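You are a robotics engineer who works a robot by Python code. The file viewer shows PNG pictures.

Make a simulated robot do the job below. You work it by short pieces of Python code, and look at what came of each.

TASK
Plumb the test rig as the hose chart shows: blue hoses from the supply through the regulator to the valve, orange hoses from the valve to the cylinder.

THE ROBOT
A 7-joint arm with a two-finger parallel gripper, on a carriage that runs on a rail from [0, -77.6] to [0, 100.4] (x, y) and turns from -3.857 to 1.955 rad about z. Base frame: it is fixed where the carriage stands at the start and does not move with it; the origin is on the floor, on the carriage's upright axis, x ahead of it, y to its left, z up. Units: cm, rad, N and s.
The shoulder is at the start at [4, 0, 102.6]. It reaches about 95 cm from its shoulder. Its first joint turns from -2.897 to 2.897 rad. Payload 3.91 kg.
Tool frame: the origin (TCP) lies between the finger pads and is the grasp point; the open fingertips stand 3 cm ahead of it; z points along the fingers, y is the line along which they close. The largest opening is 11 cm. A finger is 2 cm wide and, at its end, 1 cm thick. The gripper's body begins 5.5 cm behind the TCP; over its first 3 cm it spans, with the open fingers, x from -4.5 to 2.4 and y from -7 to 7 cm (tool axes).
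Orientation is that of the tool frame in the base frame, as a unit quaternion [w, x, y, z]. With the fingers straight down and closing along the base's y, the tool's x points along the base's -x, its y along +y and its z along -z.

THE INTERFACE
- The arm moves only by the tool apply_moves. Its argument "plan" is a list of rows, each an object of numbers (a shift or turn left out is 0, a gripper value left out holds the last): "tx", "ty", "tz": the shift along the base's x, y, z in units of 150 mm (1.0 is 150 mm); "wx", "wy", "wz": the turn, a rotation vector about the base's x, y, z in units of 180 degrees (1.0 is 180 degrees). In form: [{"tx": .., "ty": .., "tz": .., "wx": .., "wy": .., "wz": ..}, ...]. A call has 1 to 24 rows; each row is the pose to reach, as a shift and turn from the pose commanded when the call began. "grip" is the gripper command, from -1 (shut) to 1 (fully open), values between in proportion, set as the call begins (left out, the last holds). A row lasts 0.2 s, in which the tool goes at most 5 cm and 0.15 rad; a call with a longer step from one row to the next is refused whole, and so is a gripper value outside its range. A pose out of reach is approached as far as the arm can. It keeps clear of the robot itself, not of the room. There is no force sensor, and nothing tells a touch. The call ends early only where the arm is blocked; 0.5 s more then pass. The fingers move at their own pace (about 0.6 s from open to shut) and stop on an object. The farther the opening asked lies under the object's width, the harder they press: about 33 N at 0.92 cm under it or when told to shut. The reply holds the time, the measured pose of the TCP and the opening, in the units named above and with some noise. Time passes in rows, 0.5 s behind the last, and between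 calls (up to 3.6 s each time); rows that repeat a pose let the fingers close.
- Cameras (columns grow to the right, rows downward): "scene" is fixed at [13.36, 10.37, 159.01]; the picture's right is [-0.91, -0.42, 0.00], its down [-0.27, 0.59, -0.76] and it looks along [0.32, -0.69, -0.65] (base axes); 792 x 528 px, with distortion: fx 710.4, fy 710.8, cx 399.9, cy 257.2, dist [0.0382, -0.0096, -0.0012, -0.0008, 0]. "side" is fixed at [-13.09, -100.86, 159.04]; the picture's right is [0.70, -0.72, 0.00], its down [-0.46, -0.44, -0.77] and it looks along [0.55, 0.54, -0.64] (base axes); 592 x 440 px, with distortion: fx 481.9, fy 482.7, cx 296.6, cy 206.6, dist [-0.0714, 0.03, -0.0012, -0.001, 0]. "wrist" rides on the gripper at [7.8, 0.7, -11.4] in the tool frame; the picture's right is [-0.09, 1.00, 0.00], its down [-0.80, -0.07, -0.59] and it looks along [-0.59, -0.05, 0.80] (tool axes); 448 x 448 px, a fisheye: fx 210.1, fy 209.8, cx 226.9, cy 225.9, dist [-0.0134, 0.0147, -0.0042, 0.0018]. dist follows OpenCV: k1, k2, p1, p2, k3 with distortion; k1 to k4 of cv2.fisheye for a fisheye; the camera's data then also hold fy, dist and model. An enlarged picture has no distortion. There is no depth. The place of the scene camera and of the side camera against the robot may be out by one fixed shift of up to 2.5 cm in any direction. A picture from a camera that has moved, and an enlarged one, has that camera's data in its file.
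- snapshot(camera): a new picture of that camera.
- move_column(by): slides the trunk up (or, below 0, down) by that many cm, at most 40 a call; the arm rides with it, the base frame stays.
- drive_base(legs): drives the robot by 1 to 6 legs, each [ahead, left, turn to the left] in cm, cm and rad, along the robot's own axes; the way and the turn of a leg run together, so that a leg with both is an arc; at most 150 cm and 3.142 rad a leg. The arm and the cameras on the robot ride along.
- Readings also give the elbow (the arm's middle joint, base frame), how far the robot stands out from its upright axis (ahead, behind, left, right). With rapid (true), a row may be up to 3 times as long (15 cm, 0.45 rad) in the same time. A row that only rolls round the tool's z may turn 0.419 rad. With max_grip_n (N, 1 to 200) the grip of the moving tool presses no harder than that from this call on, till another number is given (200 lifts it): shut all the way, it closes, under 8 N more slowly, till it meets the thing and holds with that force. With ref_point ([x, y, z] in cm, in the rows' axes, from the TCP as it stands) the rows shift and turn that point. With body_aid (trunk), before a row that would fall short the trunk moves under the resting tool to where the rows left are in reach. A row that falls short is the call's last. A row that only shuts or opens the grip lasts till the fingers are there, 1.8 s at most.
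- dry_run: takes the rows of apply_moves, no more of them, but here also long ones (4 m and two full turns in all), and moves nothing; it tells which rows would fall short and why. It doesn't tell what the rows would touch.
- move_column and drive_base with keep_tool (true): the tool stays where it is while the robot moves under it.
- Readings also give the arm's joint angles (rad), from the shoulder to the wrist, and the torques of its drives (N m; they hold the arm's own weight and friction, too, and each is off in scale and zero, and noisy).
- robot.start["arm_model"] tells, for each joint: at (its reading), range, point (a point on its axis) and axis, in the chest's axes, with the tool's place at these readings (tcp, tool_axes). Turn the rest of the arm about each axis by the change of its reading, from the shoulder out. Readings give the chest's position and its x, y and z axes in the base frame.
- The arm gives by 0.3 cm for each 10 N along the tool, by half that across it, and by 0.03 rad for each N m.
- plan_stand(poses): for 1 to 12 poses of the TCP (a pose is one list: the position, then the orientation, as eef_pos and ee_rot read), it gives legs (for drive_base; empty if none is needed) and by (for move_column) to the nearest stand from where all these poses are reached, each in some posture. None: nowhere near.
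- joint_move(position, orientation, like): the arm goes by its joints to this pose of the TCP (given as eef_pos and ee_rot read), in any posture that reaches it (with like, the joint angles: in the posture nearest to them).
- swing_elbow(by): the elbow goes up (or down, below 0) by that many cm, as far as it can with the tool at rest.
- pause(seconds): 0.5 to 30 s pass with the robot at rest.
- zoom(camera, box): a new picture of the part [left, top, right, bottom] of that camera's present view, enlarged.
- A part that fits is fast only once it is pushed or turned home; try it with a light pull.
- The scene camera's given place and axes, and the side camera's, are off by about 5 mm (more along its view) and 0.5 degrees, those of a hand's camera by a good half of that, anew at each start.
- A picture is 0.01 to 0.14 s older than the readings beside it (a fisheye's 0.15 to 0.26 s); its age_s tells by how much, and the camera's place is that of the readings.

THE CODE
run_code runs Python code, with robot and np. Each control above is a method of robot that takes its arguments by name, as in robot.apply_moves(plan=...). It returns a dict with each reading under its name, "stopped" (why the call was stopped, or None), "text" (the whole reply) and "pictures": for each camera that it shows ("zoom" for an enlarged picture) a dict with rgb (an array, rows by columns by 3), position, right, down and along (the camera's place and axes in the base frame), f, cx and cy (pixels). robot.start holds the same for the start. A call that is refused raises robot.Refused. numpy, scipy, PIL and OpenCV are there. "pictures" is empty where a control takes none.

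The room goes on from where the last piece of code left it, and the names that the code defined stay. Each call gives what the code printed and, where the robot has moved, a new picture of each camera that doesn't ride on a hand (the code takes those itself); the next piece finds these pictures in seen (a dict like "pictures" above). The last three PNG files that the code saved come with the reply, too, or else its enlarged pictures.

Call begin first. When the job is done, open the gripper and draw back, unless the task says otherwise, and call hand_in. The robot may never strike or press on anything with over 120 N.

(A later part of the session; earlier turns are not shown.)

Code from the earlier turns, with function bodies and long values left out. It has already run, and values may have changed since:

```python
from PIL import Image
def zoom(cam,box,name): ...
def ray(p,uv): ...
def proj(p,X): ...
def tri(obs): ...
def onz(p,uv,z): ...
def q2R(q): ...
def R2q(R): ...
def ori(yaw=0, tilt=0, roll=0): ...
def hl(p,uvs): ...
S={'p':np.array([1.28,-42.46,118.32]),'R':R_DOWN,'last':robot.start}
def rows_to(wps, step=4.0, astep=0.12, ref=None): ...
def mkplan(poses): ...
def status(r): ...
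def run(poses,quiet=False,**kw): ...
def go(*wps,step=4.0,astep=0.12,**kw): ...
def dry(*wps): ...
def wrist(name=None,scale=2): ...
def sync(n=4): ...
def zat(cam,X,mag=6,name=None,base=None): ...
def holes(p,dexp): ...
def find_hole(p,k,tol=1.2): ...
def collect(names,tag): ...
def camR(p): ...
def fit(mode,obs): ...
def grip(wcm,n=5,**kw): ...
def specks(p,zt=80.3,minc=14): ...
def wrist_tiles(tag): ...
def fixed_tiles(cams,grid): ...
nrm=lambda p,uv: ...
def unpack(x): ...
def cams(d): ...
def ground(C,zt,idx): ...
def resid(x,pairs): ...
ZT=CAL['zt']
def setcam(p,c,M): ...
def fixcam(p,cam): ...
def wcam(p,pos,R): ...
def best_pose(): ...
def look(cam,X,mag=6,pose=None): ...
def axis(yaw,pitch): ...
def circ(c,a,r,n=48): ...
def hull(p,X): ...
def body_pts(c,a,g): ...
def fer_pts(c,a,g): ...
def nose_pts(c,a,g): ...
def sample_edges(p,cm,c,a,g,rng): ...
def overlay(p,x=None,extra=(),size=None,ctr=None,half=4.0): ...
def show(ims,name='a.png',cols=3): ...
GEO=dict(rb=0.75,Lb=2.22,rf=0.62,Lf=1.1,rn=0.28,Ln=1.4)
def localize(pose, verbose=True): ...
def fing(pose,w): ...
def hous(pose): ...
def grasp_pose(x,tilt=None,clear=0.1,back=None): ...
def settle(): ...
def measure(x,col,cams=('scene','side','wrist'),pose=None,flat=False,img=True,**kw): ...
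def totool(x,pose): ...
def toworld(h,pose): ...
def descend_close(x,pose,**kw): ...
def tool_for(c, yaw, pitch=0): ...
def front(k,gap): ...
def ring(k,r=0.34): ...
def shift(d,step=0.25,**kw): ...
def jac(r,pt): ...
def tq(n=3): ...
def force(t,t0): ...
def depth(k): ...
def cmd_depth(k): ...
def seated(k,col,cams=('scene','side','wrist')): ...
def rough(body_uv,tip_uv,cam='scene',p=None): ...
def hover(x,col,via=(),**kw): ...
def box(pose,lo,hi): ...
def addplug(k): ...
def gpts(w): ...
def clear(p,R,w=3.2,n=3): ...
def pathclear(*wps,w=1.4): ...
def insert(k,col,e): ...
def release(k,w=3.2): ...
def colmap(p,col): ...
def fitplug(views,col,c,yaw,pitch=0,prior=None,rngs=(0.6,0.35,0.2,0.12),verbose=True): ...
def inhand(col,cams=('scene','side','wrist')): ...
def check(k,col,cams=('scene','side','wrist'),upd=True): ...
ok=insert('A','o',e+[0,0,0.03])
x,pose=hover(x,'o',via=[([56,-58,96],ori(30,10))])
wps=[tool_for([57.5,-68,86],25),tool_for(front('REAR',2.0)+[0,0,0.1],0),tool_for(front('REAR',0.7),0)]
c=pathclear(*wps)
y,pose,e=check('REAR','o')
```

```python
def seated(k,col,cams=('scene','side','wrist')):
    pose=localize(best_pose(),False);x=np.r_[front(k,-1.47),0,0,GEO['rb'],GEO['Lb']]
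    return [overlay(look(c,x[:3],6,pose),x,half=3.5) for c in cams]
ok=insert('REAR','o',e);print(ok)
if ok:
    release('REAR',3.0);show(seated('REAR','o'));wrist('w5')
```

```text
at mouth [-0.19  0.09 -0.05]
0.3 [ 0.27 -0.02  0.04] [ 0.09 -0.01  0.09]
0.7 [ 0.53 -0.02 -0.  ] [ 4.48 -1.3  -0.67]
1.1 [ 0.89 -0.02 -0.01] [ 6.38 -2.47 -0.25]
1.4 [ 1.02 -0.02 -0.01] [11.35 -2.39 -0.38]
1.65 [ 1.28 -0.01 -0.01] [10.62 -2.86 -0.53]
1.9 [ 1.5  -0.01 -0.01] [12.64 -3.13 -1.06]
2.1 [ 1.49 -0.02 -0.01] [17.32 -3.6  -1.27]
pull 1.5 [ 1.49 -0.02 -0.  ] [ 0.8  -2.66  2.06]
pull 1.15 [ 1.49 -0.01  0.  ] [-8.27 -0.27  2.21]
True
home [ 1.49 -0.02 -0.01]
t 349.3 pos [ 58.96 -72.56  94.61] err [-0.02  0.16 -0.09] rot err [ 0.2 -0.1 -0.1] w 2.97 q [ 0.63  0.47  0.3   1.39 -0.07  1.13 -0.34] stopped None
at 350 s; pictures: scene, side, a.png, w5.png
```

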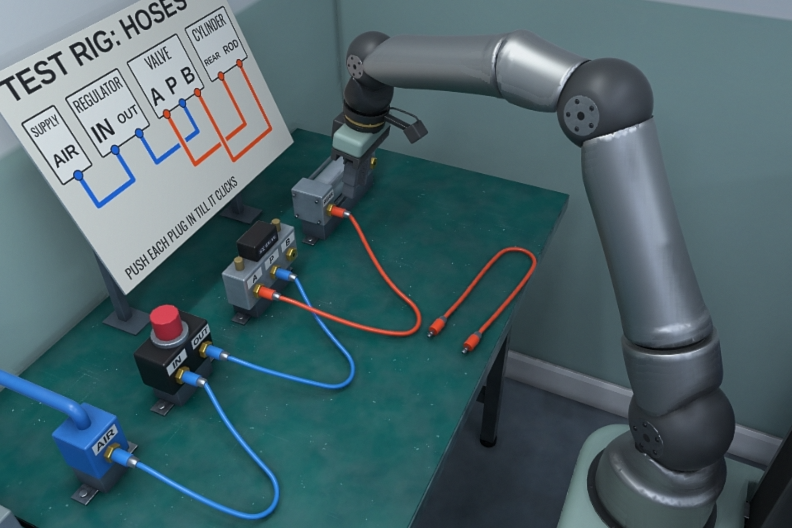

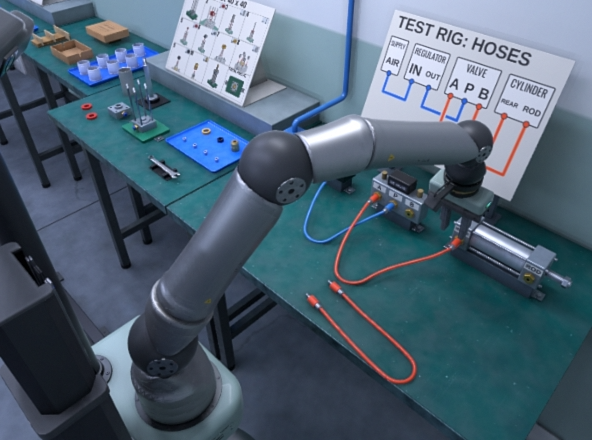

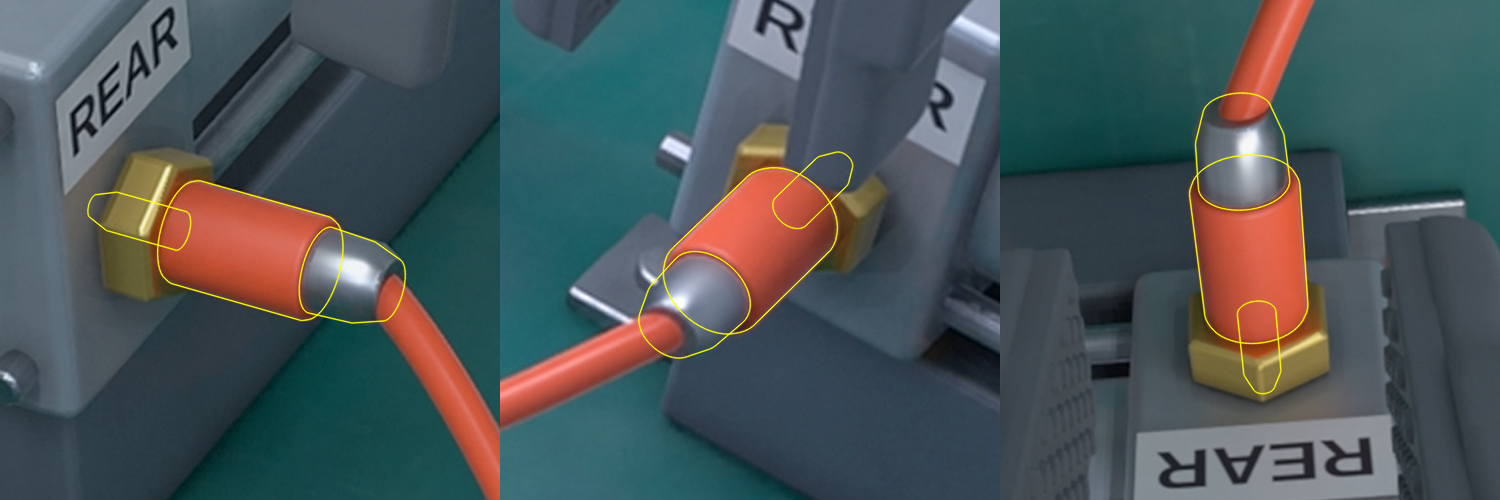

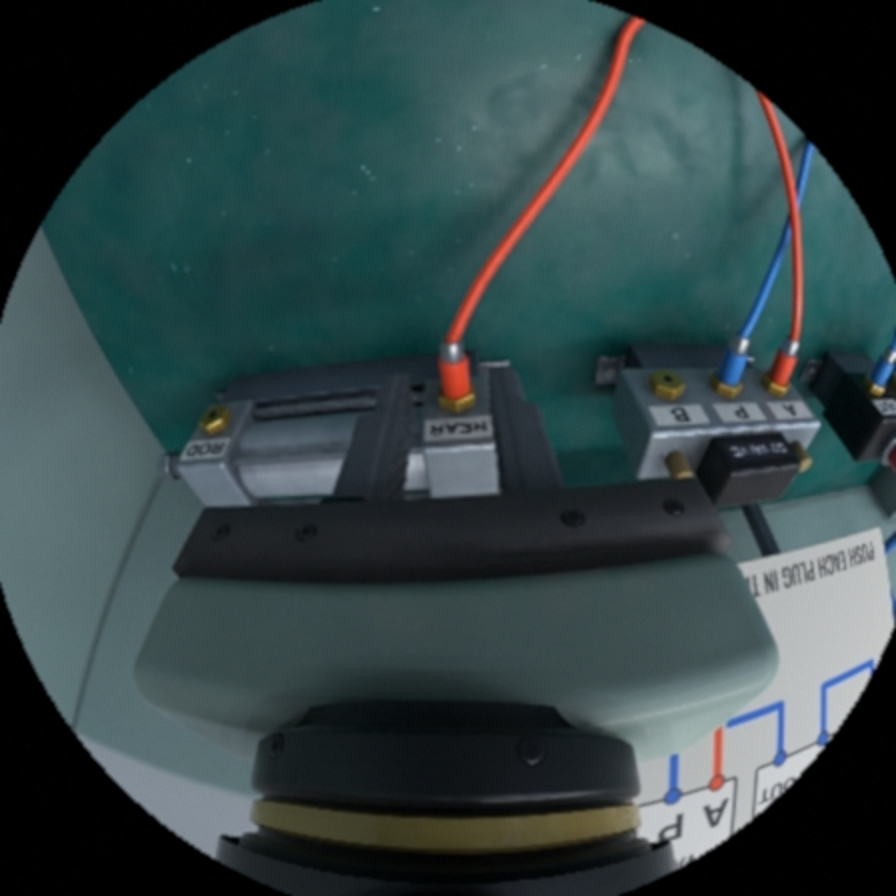

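```python
xa=measure(rough((437,326),(429,337)),'o',cams=('scene','side'),flat=True)
x=measure(rough((471,342),(464,353)),'o',cams=('scene','side'),flat=True)
dry(([48,-66,96],ori(45,10)),(grasp_pose(x)[0]+[0,0,10],grasp_pose(x)[1]),grasp_pose(x))
x,pose=hover(x,'o',via=[([48,-66,96],ori(45,10))])
```

```text
plug c [38.903, -59.353, 80.987] yaw,pitch [81.11 -1.18] n [81, 70] med 0.008
plug c [33.01, -58.486, 80.996] yaw,pitch [80.44 -1.52] n [80, 68] med 0.009
every row is in reach
t 354.1 pos [ 32.79 -59.13  86.99] err [-0.1   0.08  0.05] rot err [0.2 0.2 0. ] w 2.97 q [ 0.91 -0.1   0.46  2.33  0.26  0.96 -2.  ] stopped None
localize n 5 inl 5 true-cmd [-0.12  0.04  0.01] [0.12 0.16 0.07]
plug c [33.012, -58.482, 80.998] yaw,pitch [80.27 -0.51] n [80, 54, 69] med 0.005
at 355 s; pictures: scene, side, a.png
```

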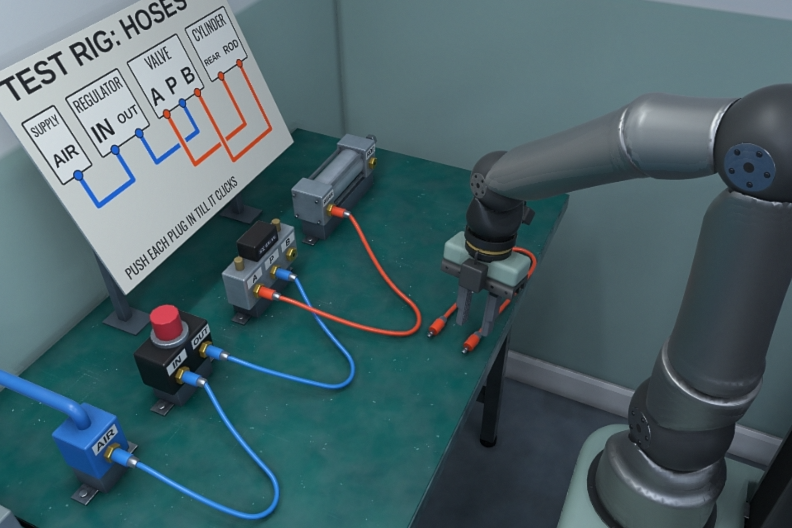

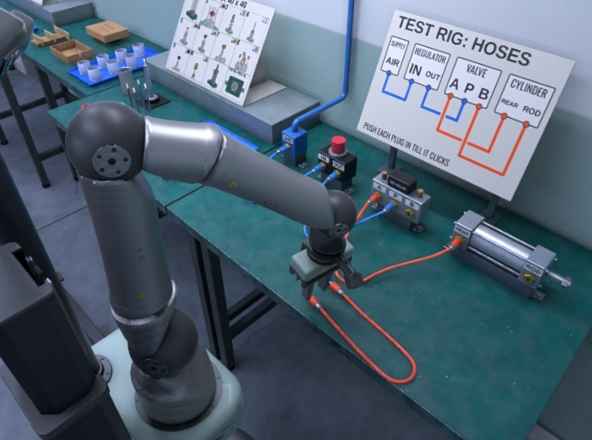

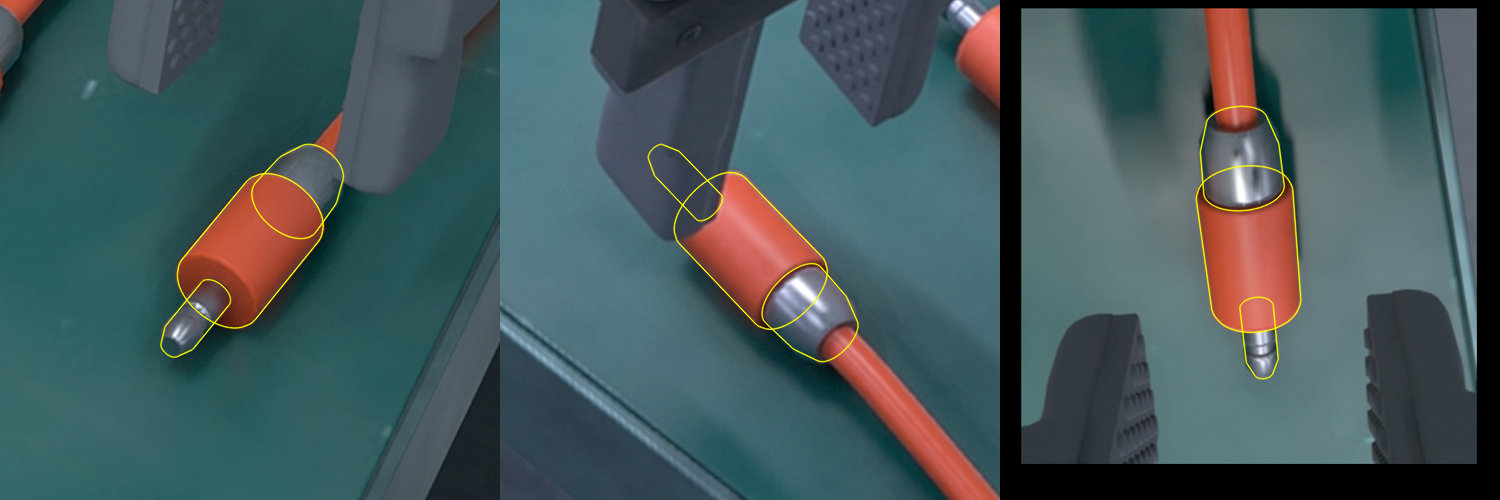

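```python
descend_close(x,pose)
go((S['p']+[0,0,2.5],S['R']),step=1)
y,pose=inhand('o')
assert 1.2<S['last']['width']<1.5
wps=[tool_for([34.5,-64,85],80),tool_for([39.5,-69,85.5],72),tool_for([47,-74,86],48)]
c=pathclear(*wps);print(c);dry(*wps)
go(*wps,step=1.0,astep=0.06);robot.pause(seconds=2);
```

```text
localize n 4 inl 4 true-cmd [-0.14  0.   -0.02] [0.06 0.2  0.24]
localize n 4 inl 4 true-cmd [-0.17 -0.07 -0.02] [0.05 0.19 0.24]
miss [-0.03 -0.07  0.01]
t 359.0 pos [ 32.86 -59.12  83.33] err [-0.16  0.09 -0.14] rot err [ 0.2  0.3 -0.2] w 1.35 q [ 0.89 -0.02  0.46  2.39  0.24  0.84 -1.99] stopped None
expected in hand (array([-0.37, -0.03,  2.56]), array([-0.98, -0.  ,  0.18]))
t 360.0 pos [ 32.91 -59.07  85.92] err [-0.11  0.14 -0.05] rot err [ 0.2  0.3 -0.2] w 1.35 q [ 0.89 -0.07  0.45  2.35  0.25  0.93 -1.99] stopped None
localize n 6 inl 6 true-cmd [-0.04 -0.04  0.06] [ 0.12  0.17 -0.14]
plug c [33.179, -58.429, 83.526] yaw,pitch [79.88 -0.12] n [53, 10, 68] med 0.011
in hand [-0.385, -0.057, 2.607] [-0.984, -0.004, 0.177]
('plugREAR', 11.5)
every row is in reach
t 365.4 pos [ 46.34 -74.48  88.4 ] err [-0.06  0.11 -0.1 ] rot err [ 0.4 -0.1  0.1] w 1.35 q [ 0.88  0.33  0.33  1.79  0.09  1.01 -1.44] stopped None
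at 367 s; pictures: scene, side, a.png
```

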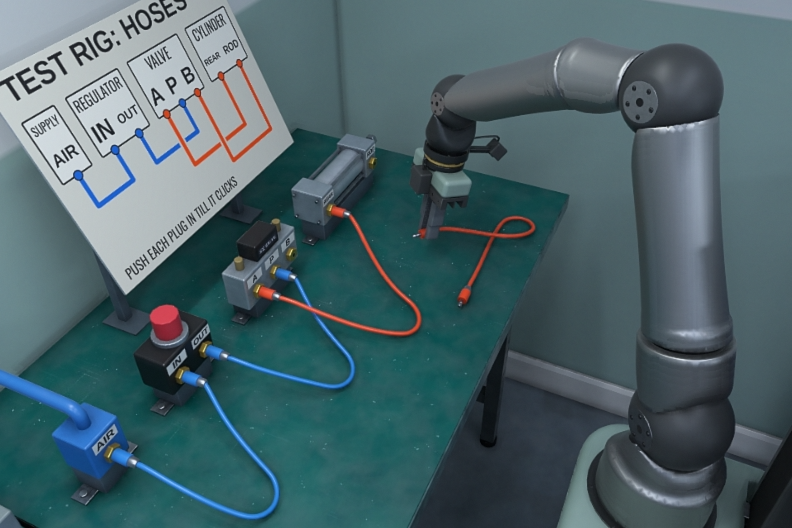

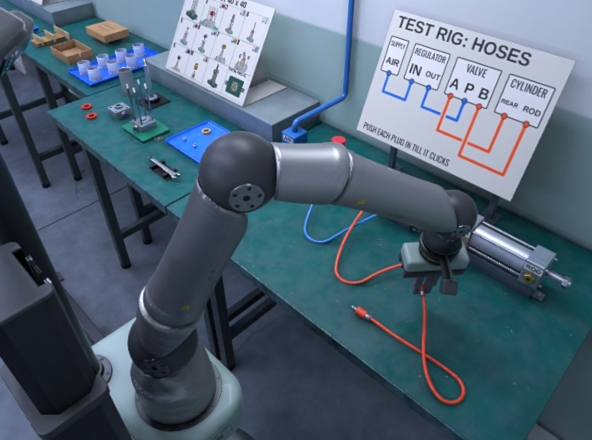

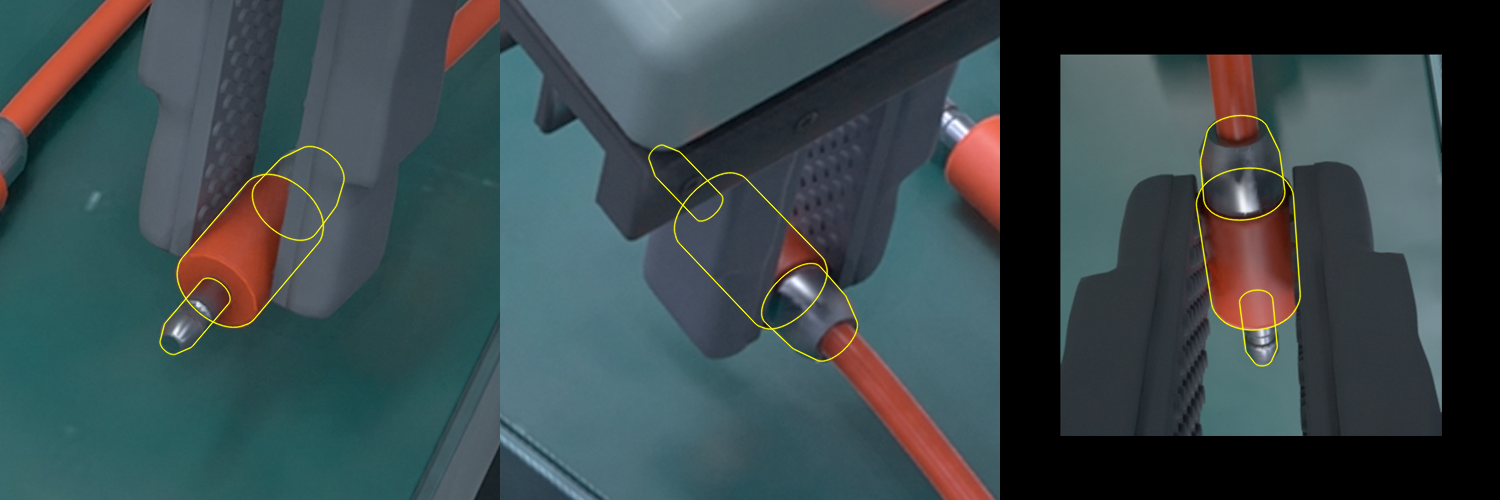

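```python
wps=[tool_for([53,-80,88],25),tool_for([56,-87,89],5)]
c=pathclear(*wps);print(c);dry(*wps)
go(*wps,step=1.0,astep=0.06);robot.pause(seconds=2);
```

```text
('hexROD', 6.95)
every row is in reach
t 371.2 pos [ 55.18 -86.87  91.29] err [ 0.02  0.15 -0.21] rot err [-0.  -0.1  0. ] w 1.35 q [ 0.74  0.6   0.12  1.25  0.06  1.16 -0.75] stopped None
at 373 s; pictures: scene, side
```

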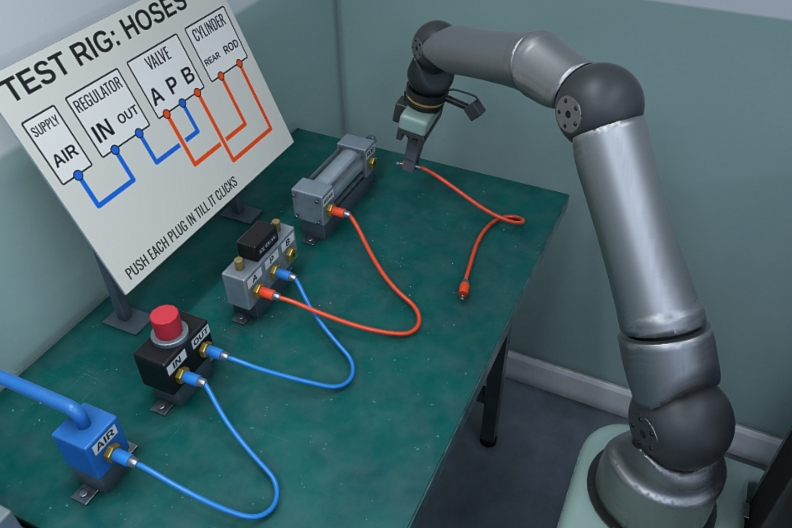

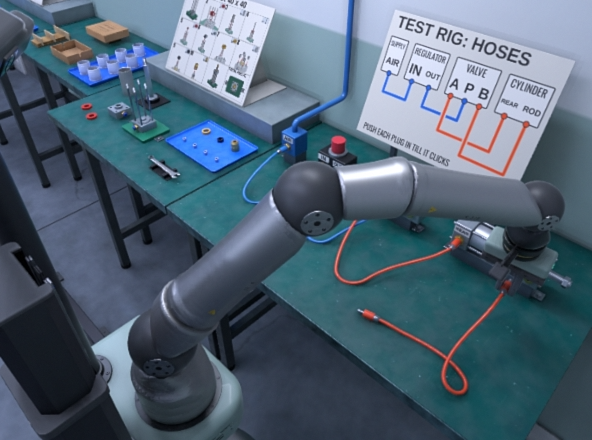

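```python
wps=[tool_for([53,-80,88],25),tool_for([47,-75,86.5],48),tool_for([39.5,-70,85.5],72),tool_for([33.5,-66,84.5],88)]
go(*wps,step=1.0,astep=0.06);robot.pause(seconds=2);
pose=best_pose();c2=np.array([38,-76,81.])
show([overlay(look(cam,c2,m,pose),ctr=c2,half=18,size=750) for cam,m in(('scene',2),('side',2.5))],'c.png');wrist('w5');
```

```text
t 380.6 pos [ 33.46 -66.73  87.12] err [0.04 0.11 0.12] rot err [ 0.1  0.1 -0.1] w 1.35 q [ 0.99  0.03  0.39  2.21  0.16  1.01 -2.23] stopped None
at 383 s; pictures: scene, side, c.png, w5.png
```

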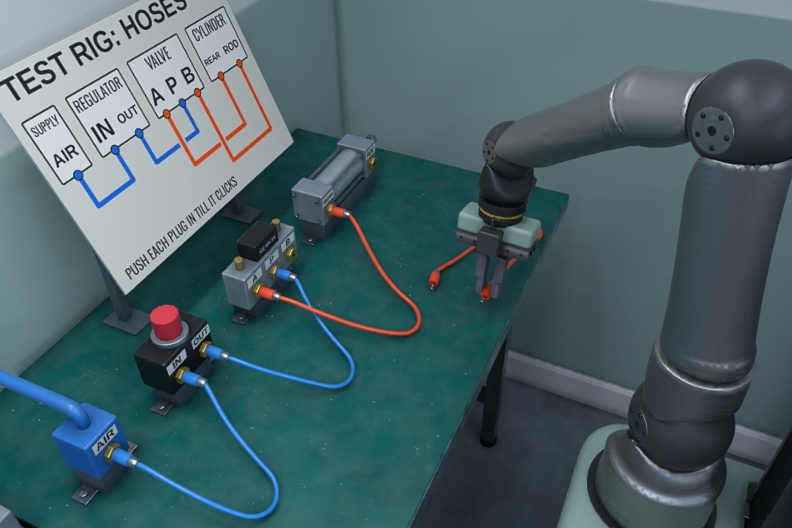

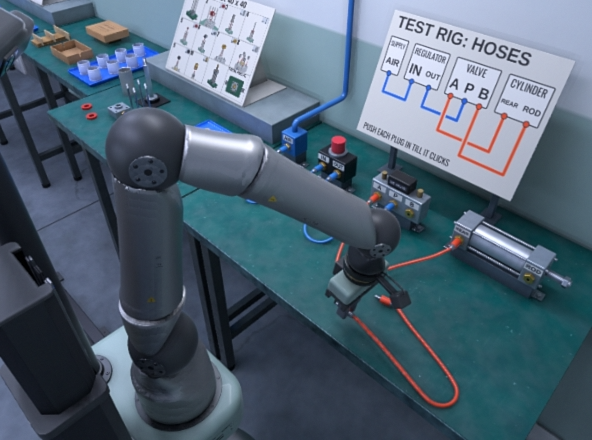

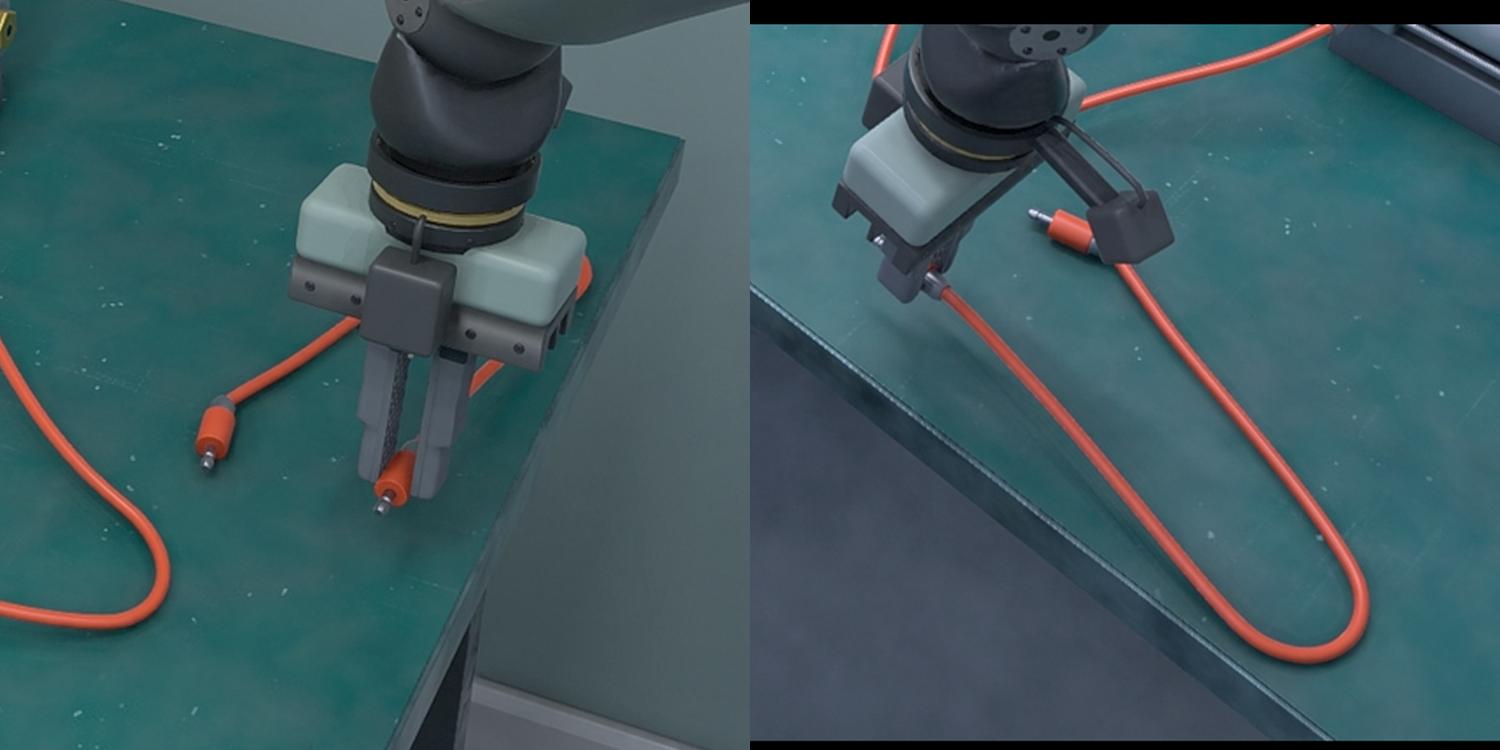

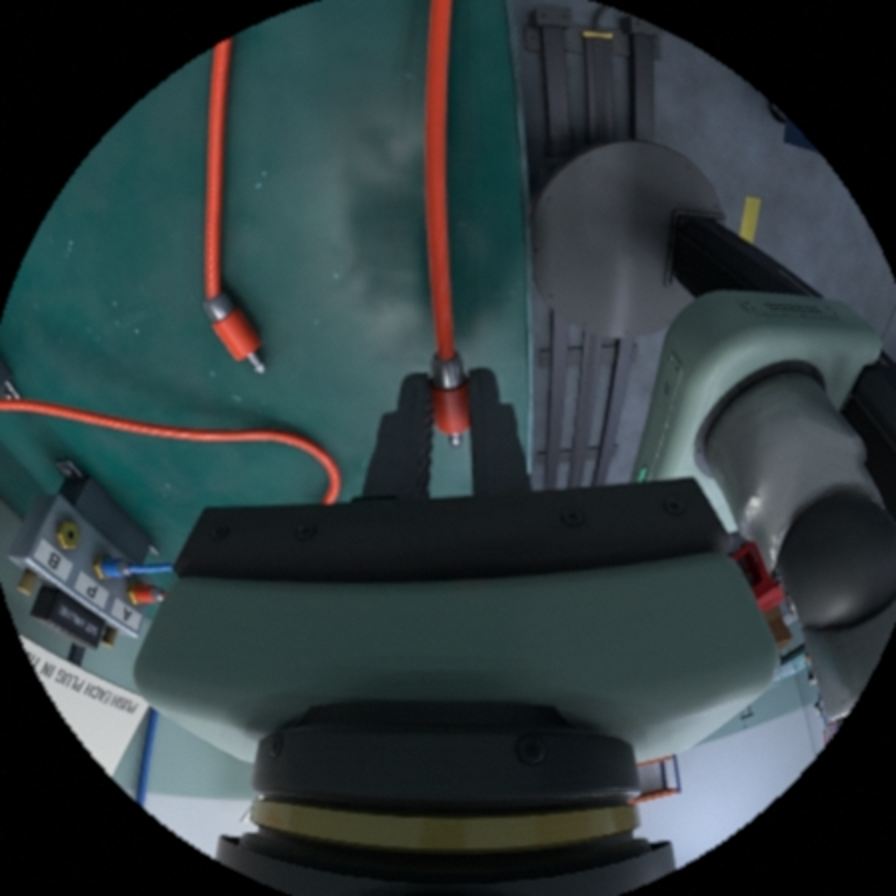

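```python
go(tool_for([36,-66.5,82.5],84),step=1.0,astep=0.06,quiet=True)
go(tool_for([36,-66.5,ZT+0.85],84),step=0.4);settle()
grip(3.0,n=4);go((S['p']+[0,0,4],S['R']),step=1,quiet=True);go((S['p']+[2,-1,4],S['R']),step=2);robot.pause(seconds=1)
x=rough((434,278),(431,289));print(x,np.degrees(x[3]))
x=measure(x,'o',cams=('scene','wrist'),flat=True,pose=localize(best_pose()))
```

```text
t 384.9 pos [ 35.82 -67.26  83.35] err [-0.04  0.07 -0.21] rot err [ 0.3  0.1 -0.1] w 1.35 q [ 0.95  0.15  0.39  2.19  0.14  0.9  -2.12] stopped None
t 386.6 pos [ 35.81 -67.24  83.38] err [-0.05  0.09 -0.18] rot err [ 0.3  0.1 -0.1] w 3.05 q [ 0.95  0.15  0.39  2.19  0.14  0.9  -2.12] stopped None
t 388.8 pos [ 37.75 -68.28  91.53] err [-0.11  0.05 -0.03] rot err [ 0.3  0.1 -0.1] w 3.05 q [ 0.95  0.08  0.38  2.01  0.14  1.14 -2.09] stopped None
[ 43.52 -69.32  80.98   1.79   0.     0.75   2.22] 102.42224270934508
localize n 22 inl 20 true-cmd [-0.06  0.    0.02] [ 0.14  0.01 -0.02]
plug c [43.398, -68.987, 80.991] yaw,pitch [102.    -1.63] n [81, 72] med 0.005
at 390 s; pictures: scene, side, a.png
```

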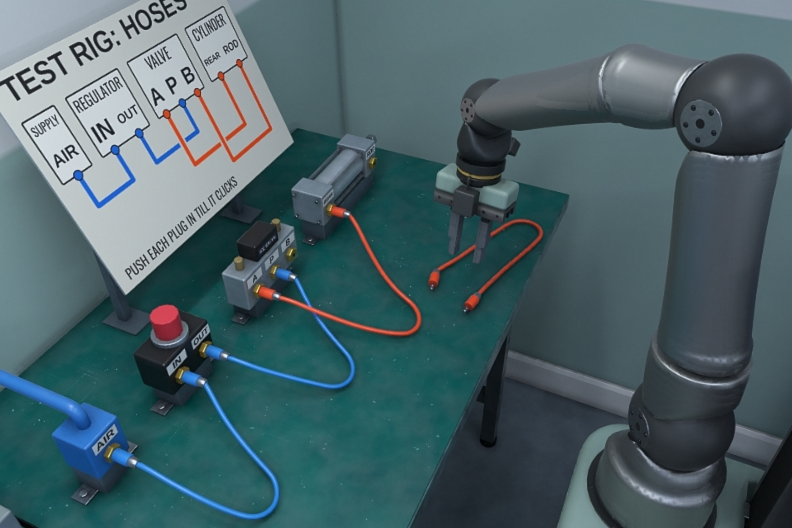

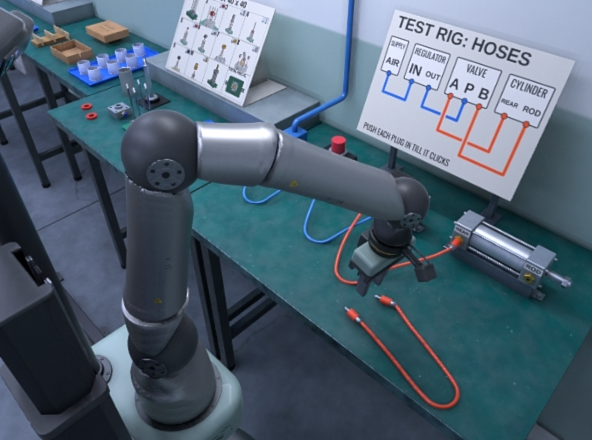

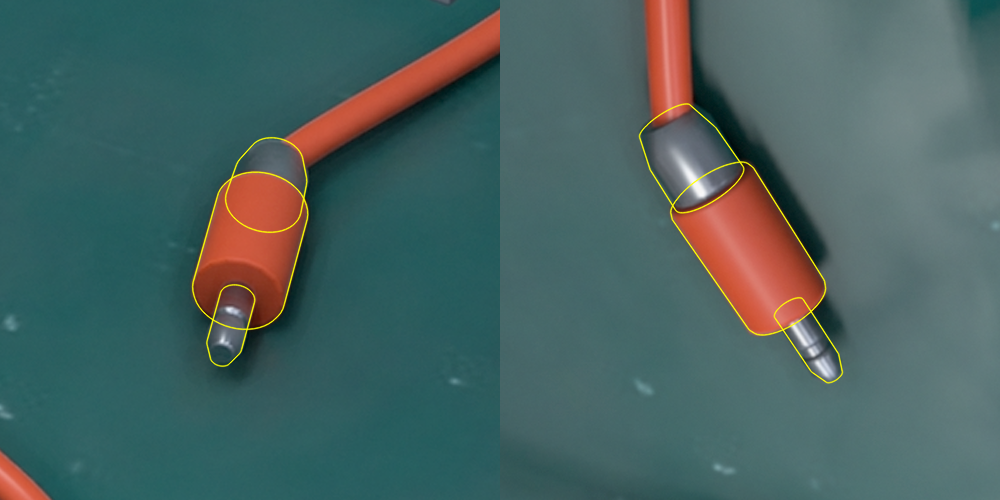

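```python
x,pose=hover(x,'o')
descend_close(x,pose)
go((S['p']+[0,0,2.5],S['R']),step=1)
y,pose=inhand('o')
assert 1.2<S['last']['width']<1.5
wps=[tool_for([49,-75,85.5],55),tool_for([54.5,-82,86.3],20),tool_for(front('ROD',2.5)+[0,0,0.1],0)]
c=pathclear(*wps);print(c);dry(*wps,tool_for(front('ROD',-2.4),0))
go(*wps,step=1.0,astep=0.07);robot.pause(seconds=2);
```

```text
t 392.1 pos [ 43.47 -69.55  86.79] err [-0.08  0.15 -0.15] rot err [ 0.  0. -0.] w 3.05 q [ 0.92  0.31  0.47  1.88 -0.01  1.09 -2.23] stopped None
localize n 18 inl 18 true-cmd [-0.04  0.06 -0.1 ] [-0.02  0.    0.04]
plug c [43.395, -68.983, 80.993] yaw,pitch [102.14  -1.41] n [81, 46, 68] med 0.006
localize n 19 inl 19 true-cmd [-0.07 -0.03 -0.04] [-0.02  0.02 -0.09]
localize n 19 inl 19 true-cmd [-0.15 -0.01 -0.06] [-0.02  0.02 -0.09]
miss [-0.08  0.02 -0.02]
t 396.8 pos [ 43.51 -69.62  83.32] err [-0.11  0.05 -0.17] rot err [ 0.   0.  -0.2] w 1.3 q [ 0.91  0.36  0.46  1.92 -0.03  1.   -2.22] stopped None
expected in hand (array([-0.26, -0.07,  2.52]), array([-0.98,  0.  ,  0.2 ]))
t 397.8 pos [ 43.44 -69.66  86.01] err [-0.18  0.01  0.02] rot err [ 0.   0.  -0.2] w 1.3 q [ 0.91  0.32  0.47  1.89 -0.01  1.07 -2.23] stopped None
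localize n 20 inl 20 true-cmd [-0.13  0.01  0.05] [-0.02  0.01 -0.09]
plug c [43.399, -68.979, 83.55] yaw,pitch [102.21  -0.38] n [68, 12, 69] med 0.018
in hand [-0.246, -0.049, 2.57] [-0.984, 0.003, 0.18]
('hexROD', 4.19)
every row is in reach
t 404.9 pos [ 57.61 -88.67  88.55] err [-0.34 -0.12 -0.24] rot err [-0.1 -0.1  0. ] w 1.31 q [ 0.68  0.7   0.04  1.15  0.09  1.14 -0.68] stopped None
at 407 s; pictures: scene, side, a.png
```

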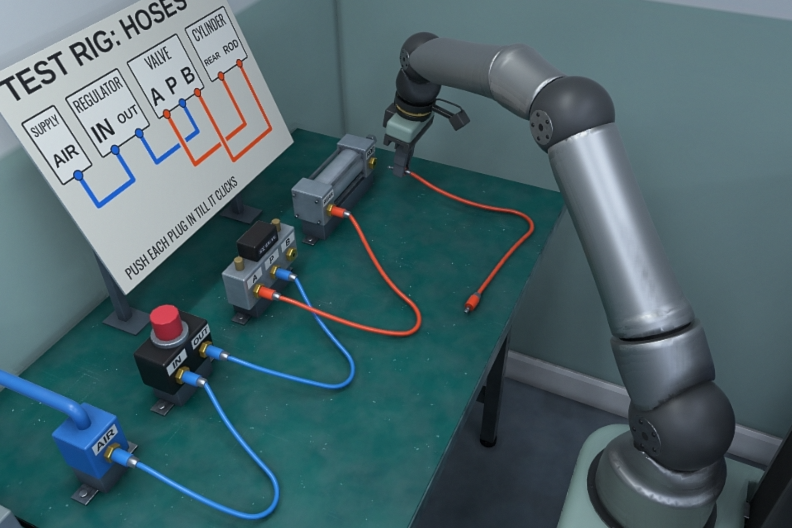

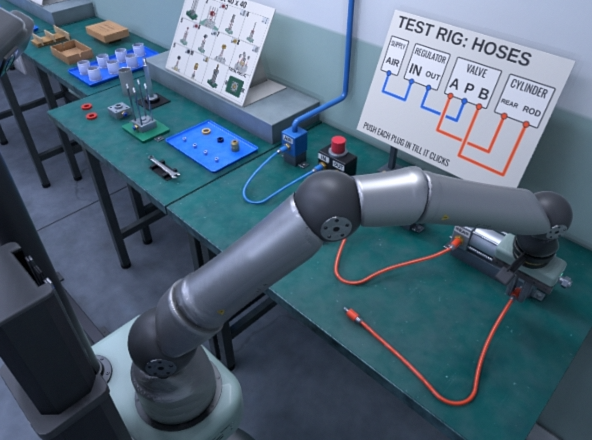

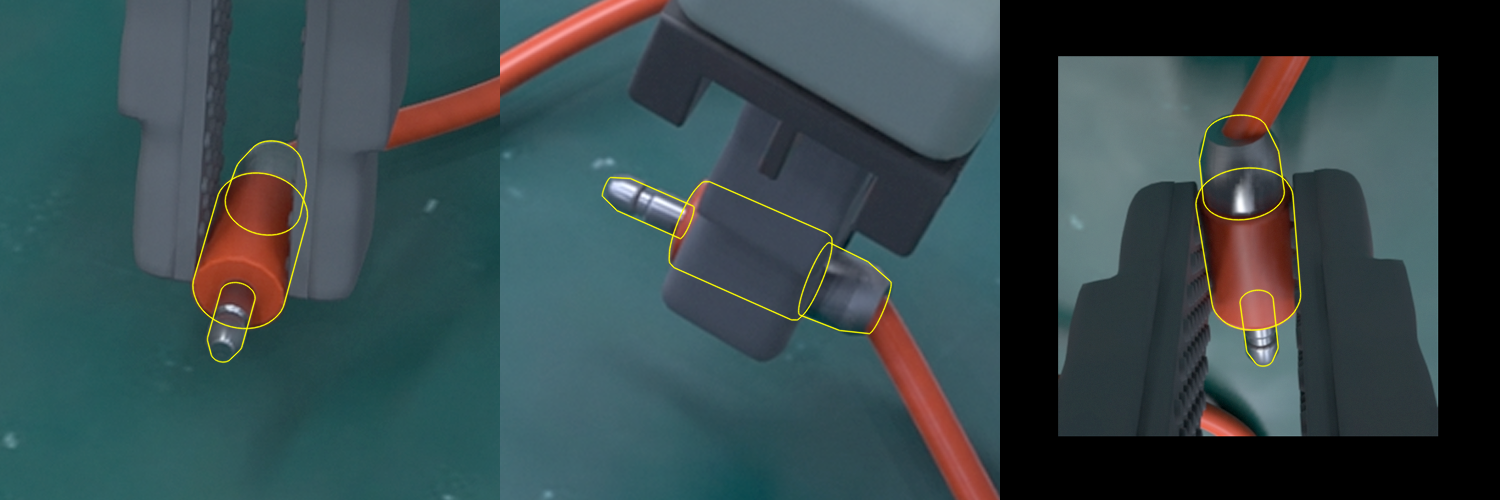

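```python
settle();status(S['last']);print(S['h'],cmd_depth('ROD'))
assert 1.2<S['last']['width']<1.5 and np.linalg.norm(np.array(S['last']['eef_pos'])-S['p'])<0.6 and -3<cmd_depth('ROD')<-0.6
print(clear(*tool_for(front('ROD',-1.5),0)))
go(tool_for(front('ROD',0.7),0),step=0.5);robot.pause(seconds=1)
y,pose,e=check('ROD','o')
```

```text
t 407.4 pos [ 57.61 -88.67  88.57] err [-0.34 -0.12 -0.22] rot err [-0.2 -0.2 -0.1] w 1.31 q [ 0.68  0.7   0.04  1.16  0.09  1.14 -0.68] stopped None
(array([-0.25, -0.05,  2.57]), array([-0.98,  0.  ,  0.18])) -2.5
[('hexROD', 0.45), ('cyl', 0.96), ('chart', 7.93)]
t 408.6 pos [ 59.58 -88.46  88.69] err [-0.17  0.09 -0.  ] rot err [-0.2 -0.2 -0.1] w 1.31 q [ 0.66  0.74  0.04  1.07  0.09  1.18 -0.65] stopped None
localize n 23 inl 18 true-cmd [-0.18  0.14  0.02] [-0.17 -0.11  0.05]
plug c [60.288, -88.46, 86.24] yaw,pitch [0.07 0.09] n [5, 45, 62] med 0.019
in hand [-0.254, -0.038, 2.563] [-0.984, 0.003, 0.18] | tip-port [-0.871, 0.143, 0.034] | torques [0.75, -24.06, 0.99, -8.7, 0.22, -0.3, 0.08]
at 410 s; pictures: scene, side, a.png
```

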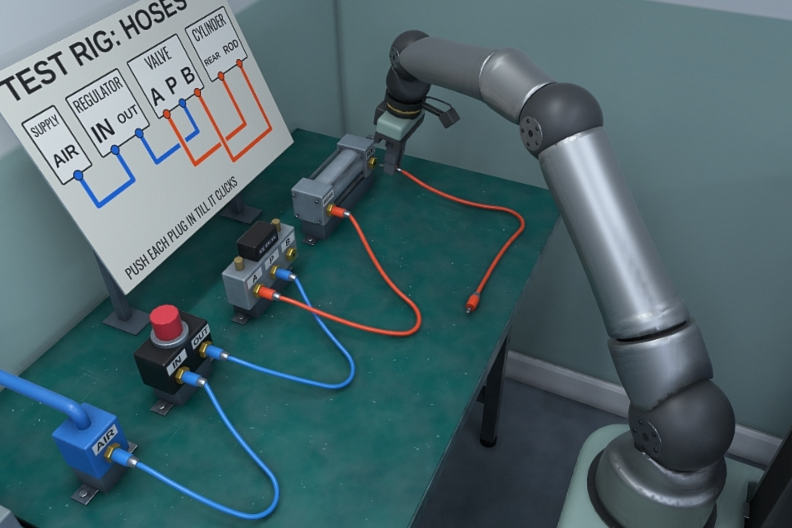

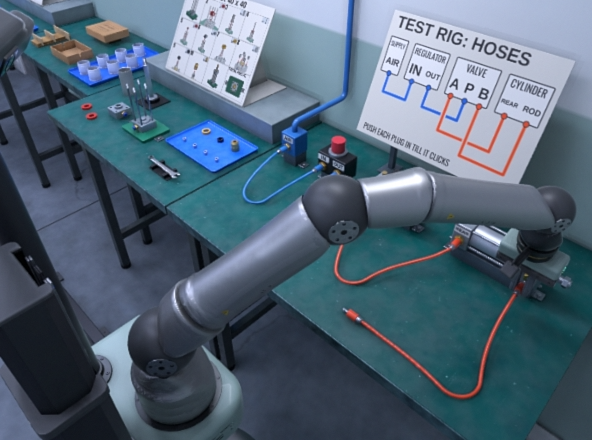

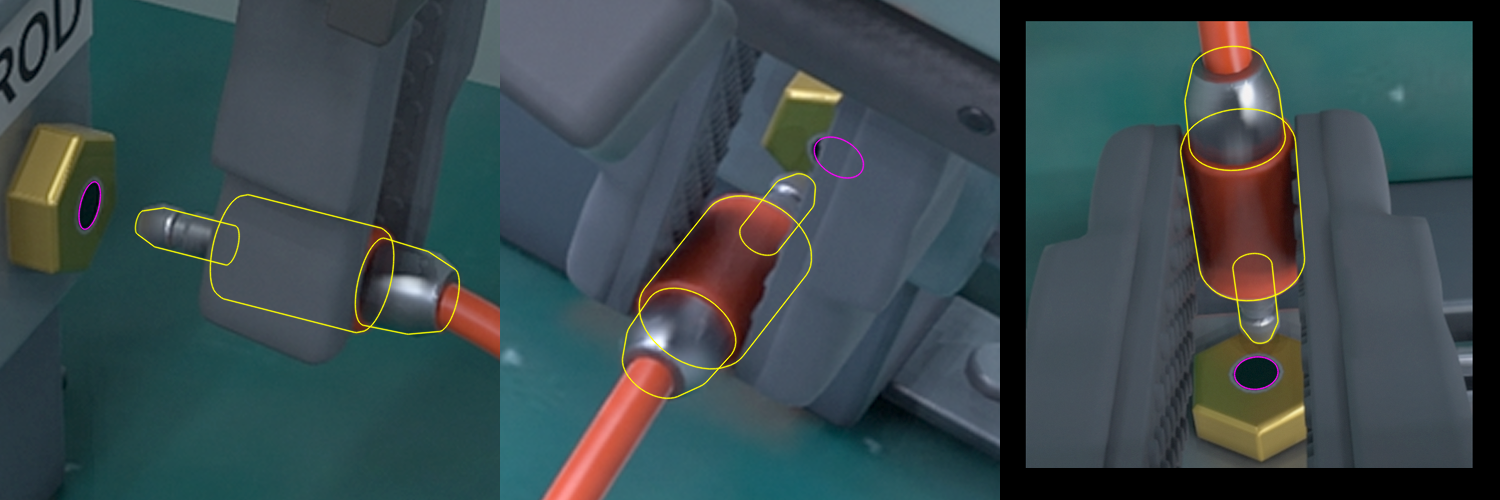

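```python
ok=insert('ROD','o',e);print(ok)
if ok:
    release('ROD',3.0);show(seated('ROD','o'))
```

```text
at mouth [-0.14 -0.   -0.04]
0.3 [ 0.22 -0.05 -0.08] [ 0.09 -0.01  0.2 ]
0.7 [ 0.51 -0.   -0.05] [ 3.9  -0.65 -0.65]
1.1 [ 0.87  0.01 -0.02] [ 6.01 -1.43 -0.02]
1.4 [ 0.98  0.01 -0.02] [10.26 -2.72 -0.31]
1.65 [ 1.08  0.   -0.02] [14.17 -3.13 -0.79]
1.9 [ 1.48  0.01 -0.01] [11.31 -3.5   0.38]
2.1 [1.47 0.02 0.01] [16.29 -5.35 -1.96]
pull 1.5 [ 1.5   0.01 -0.02] [ 1.77 -2.51  0.21]
pull 1.15 [ 1.5   0.01 -0.04] [-7.67  0.69  0.39]
True
home [ 1.48  0.01 -0.01]
t 432.6 pos [ 59.   -88.6   94.52] err [-0.11  0.09 -0.08] rot err [ 0.2 -0.3  0.1] w 3.04 q [ 0.67  0.72  0.04  0.96  0.09  1.31 -0.65] stopped None
at 433 s; pictures: scene, side, a.png
```

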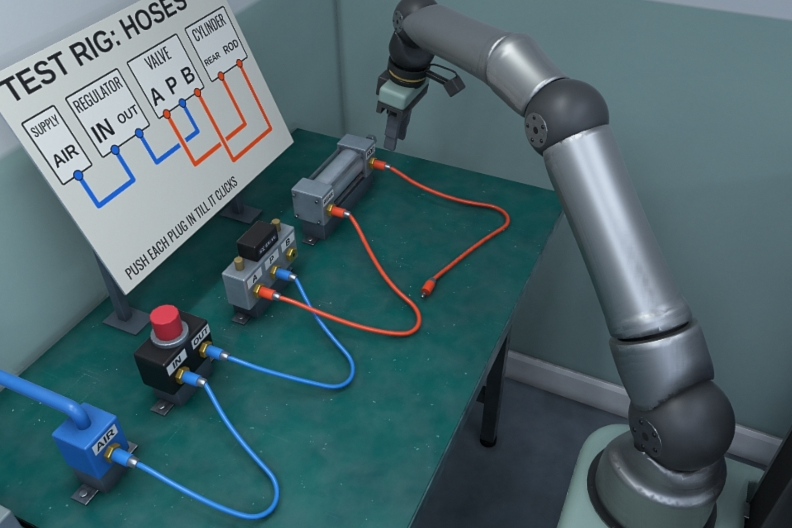

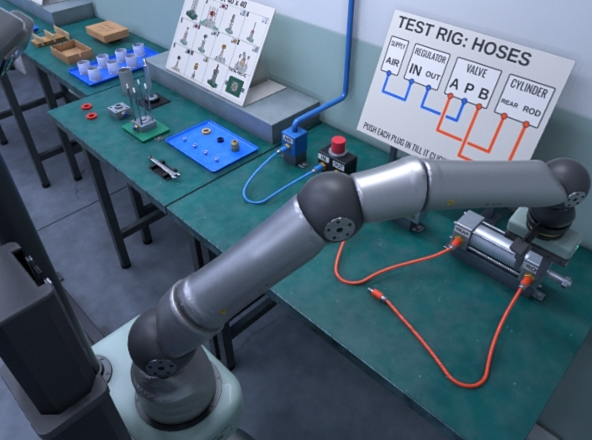

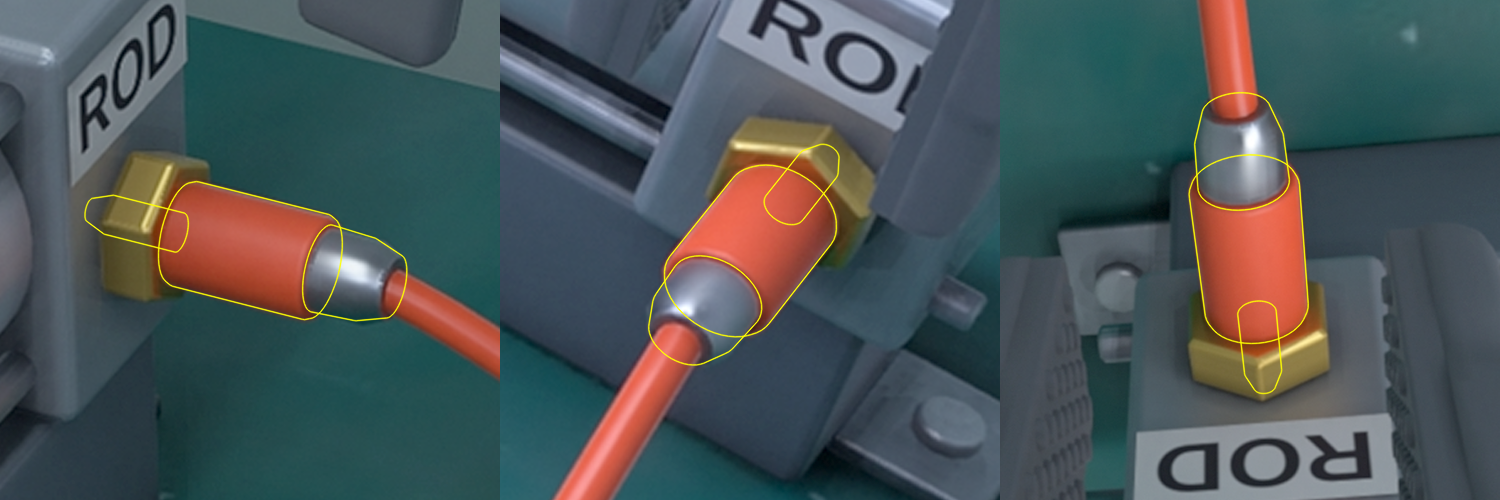

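```python
x=rough((429,287),(422,298));print(x,np.degrees(x[3]))
x=measure(x,'o',cams=('scene','side'),flat=True)
x,pose=hover(x,'o',via=[([50,-78,96],ori(40,10))])
gp=grasp_pose(x)
show([overlay(look(c,x[:3],m,pose),x,extra=fing(gp,3.05),half=6) for c,m in(('scene',6),('side',6),('wrist',3.5))],'b.png')
```

```text
[ 43.42 -66.99  80.98   1.57   0.     0.75   2.22] 89.86250086374483
plug c [43.518, -66.759, 80.997] yaw,pitch [90.13  0.41] n [80, 72] med 0.009
t 437.6 pos [ 43.45 -67.28  87.04] err [-0.07  0.21  0.1 ] rot err [0.2 0.1 0. ] w 3.04 q [ 0.84  0.26  0.4   1.93  0.07  1.05 -2.05] stopped None
localize n 19 inl 19 true-cmd [-0.1   0.04  0.08] [0.13 0.12 0.04]
plug c [43.512, -66.746, 80.998] yaw,pitch [90.04  0.08] n [80, 50, 69] med 0.007
at 438 s; pictures: scene, side, a.png, b.png
```

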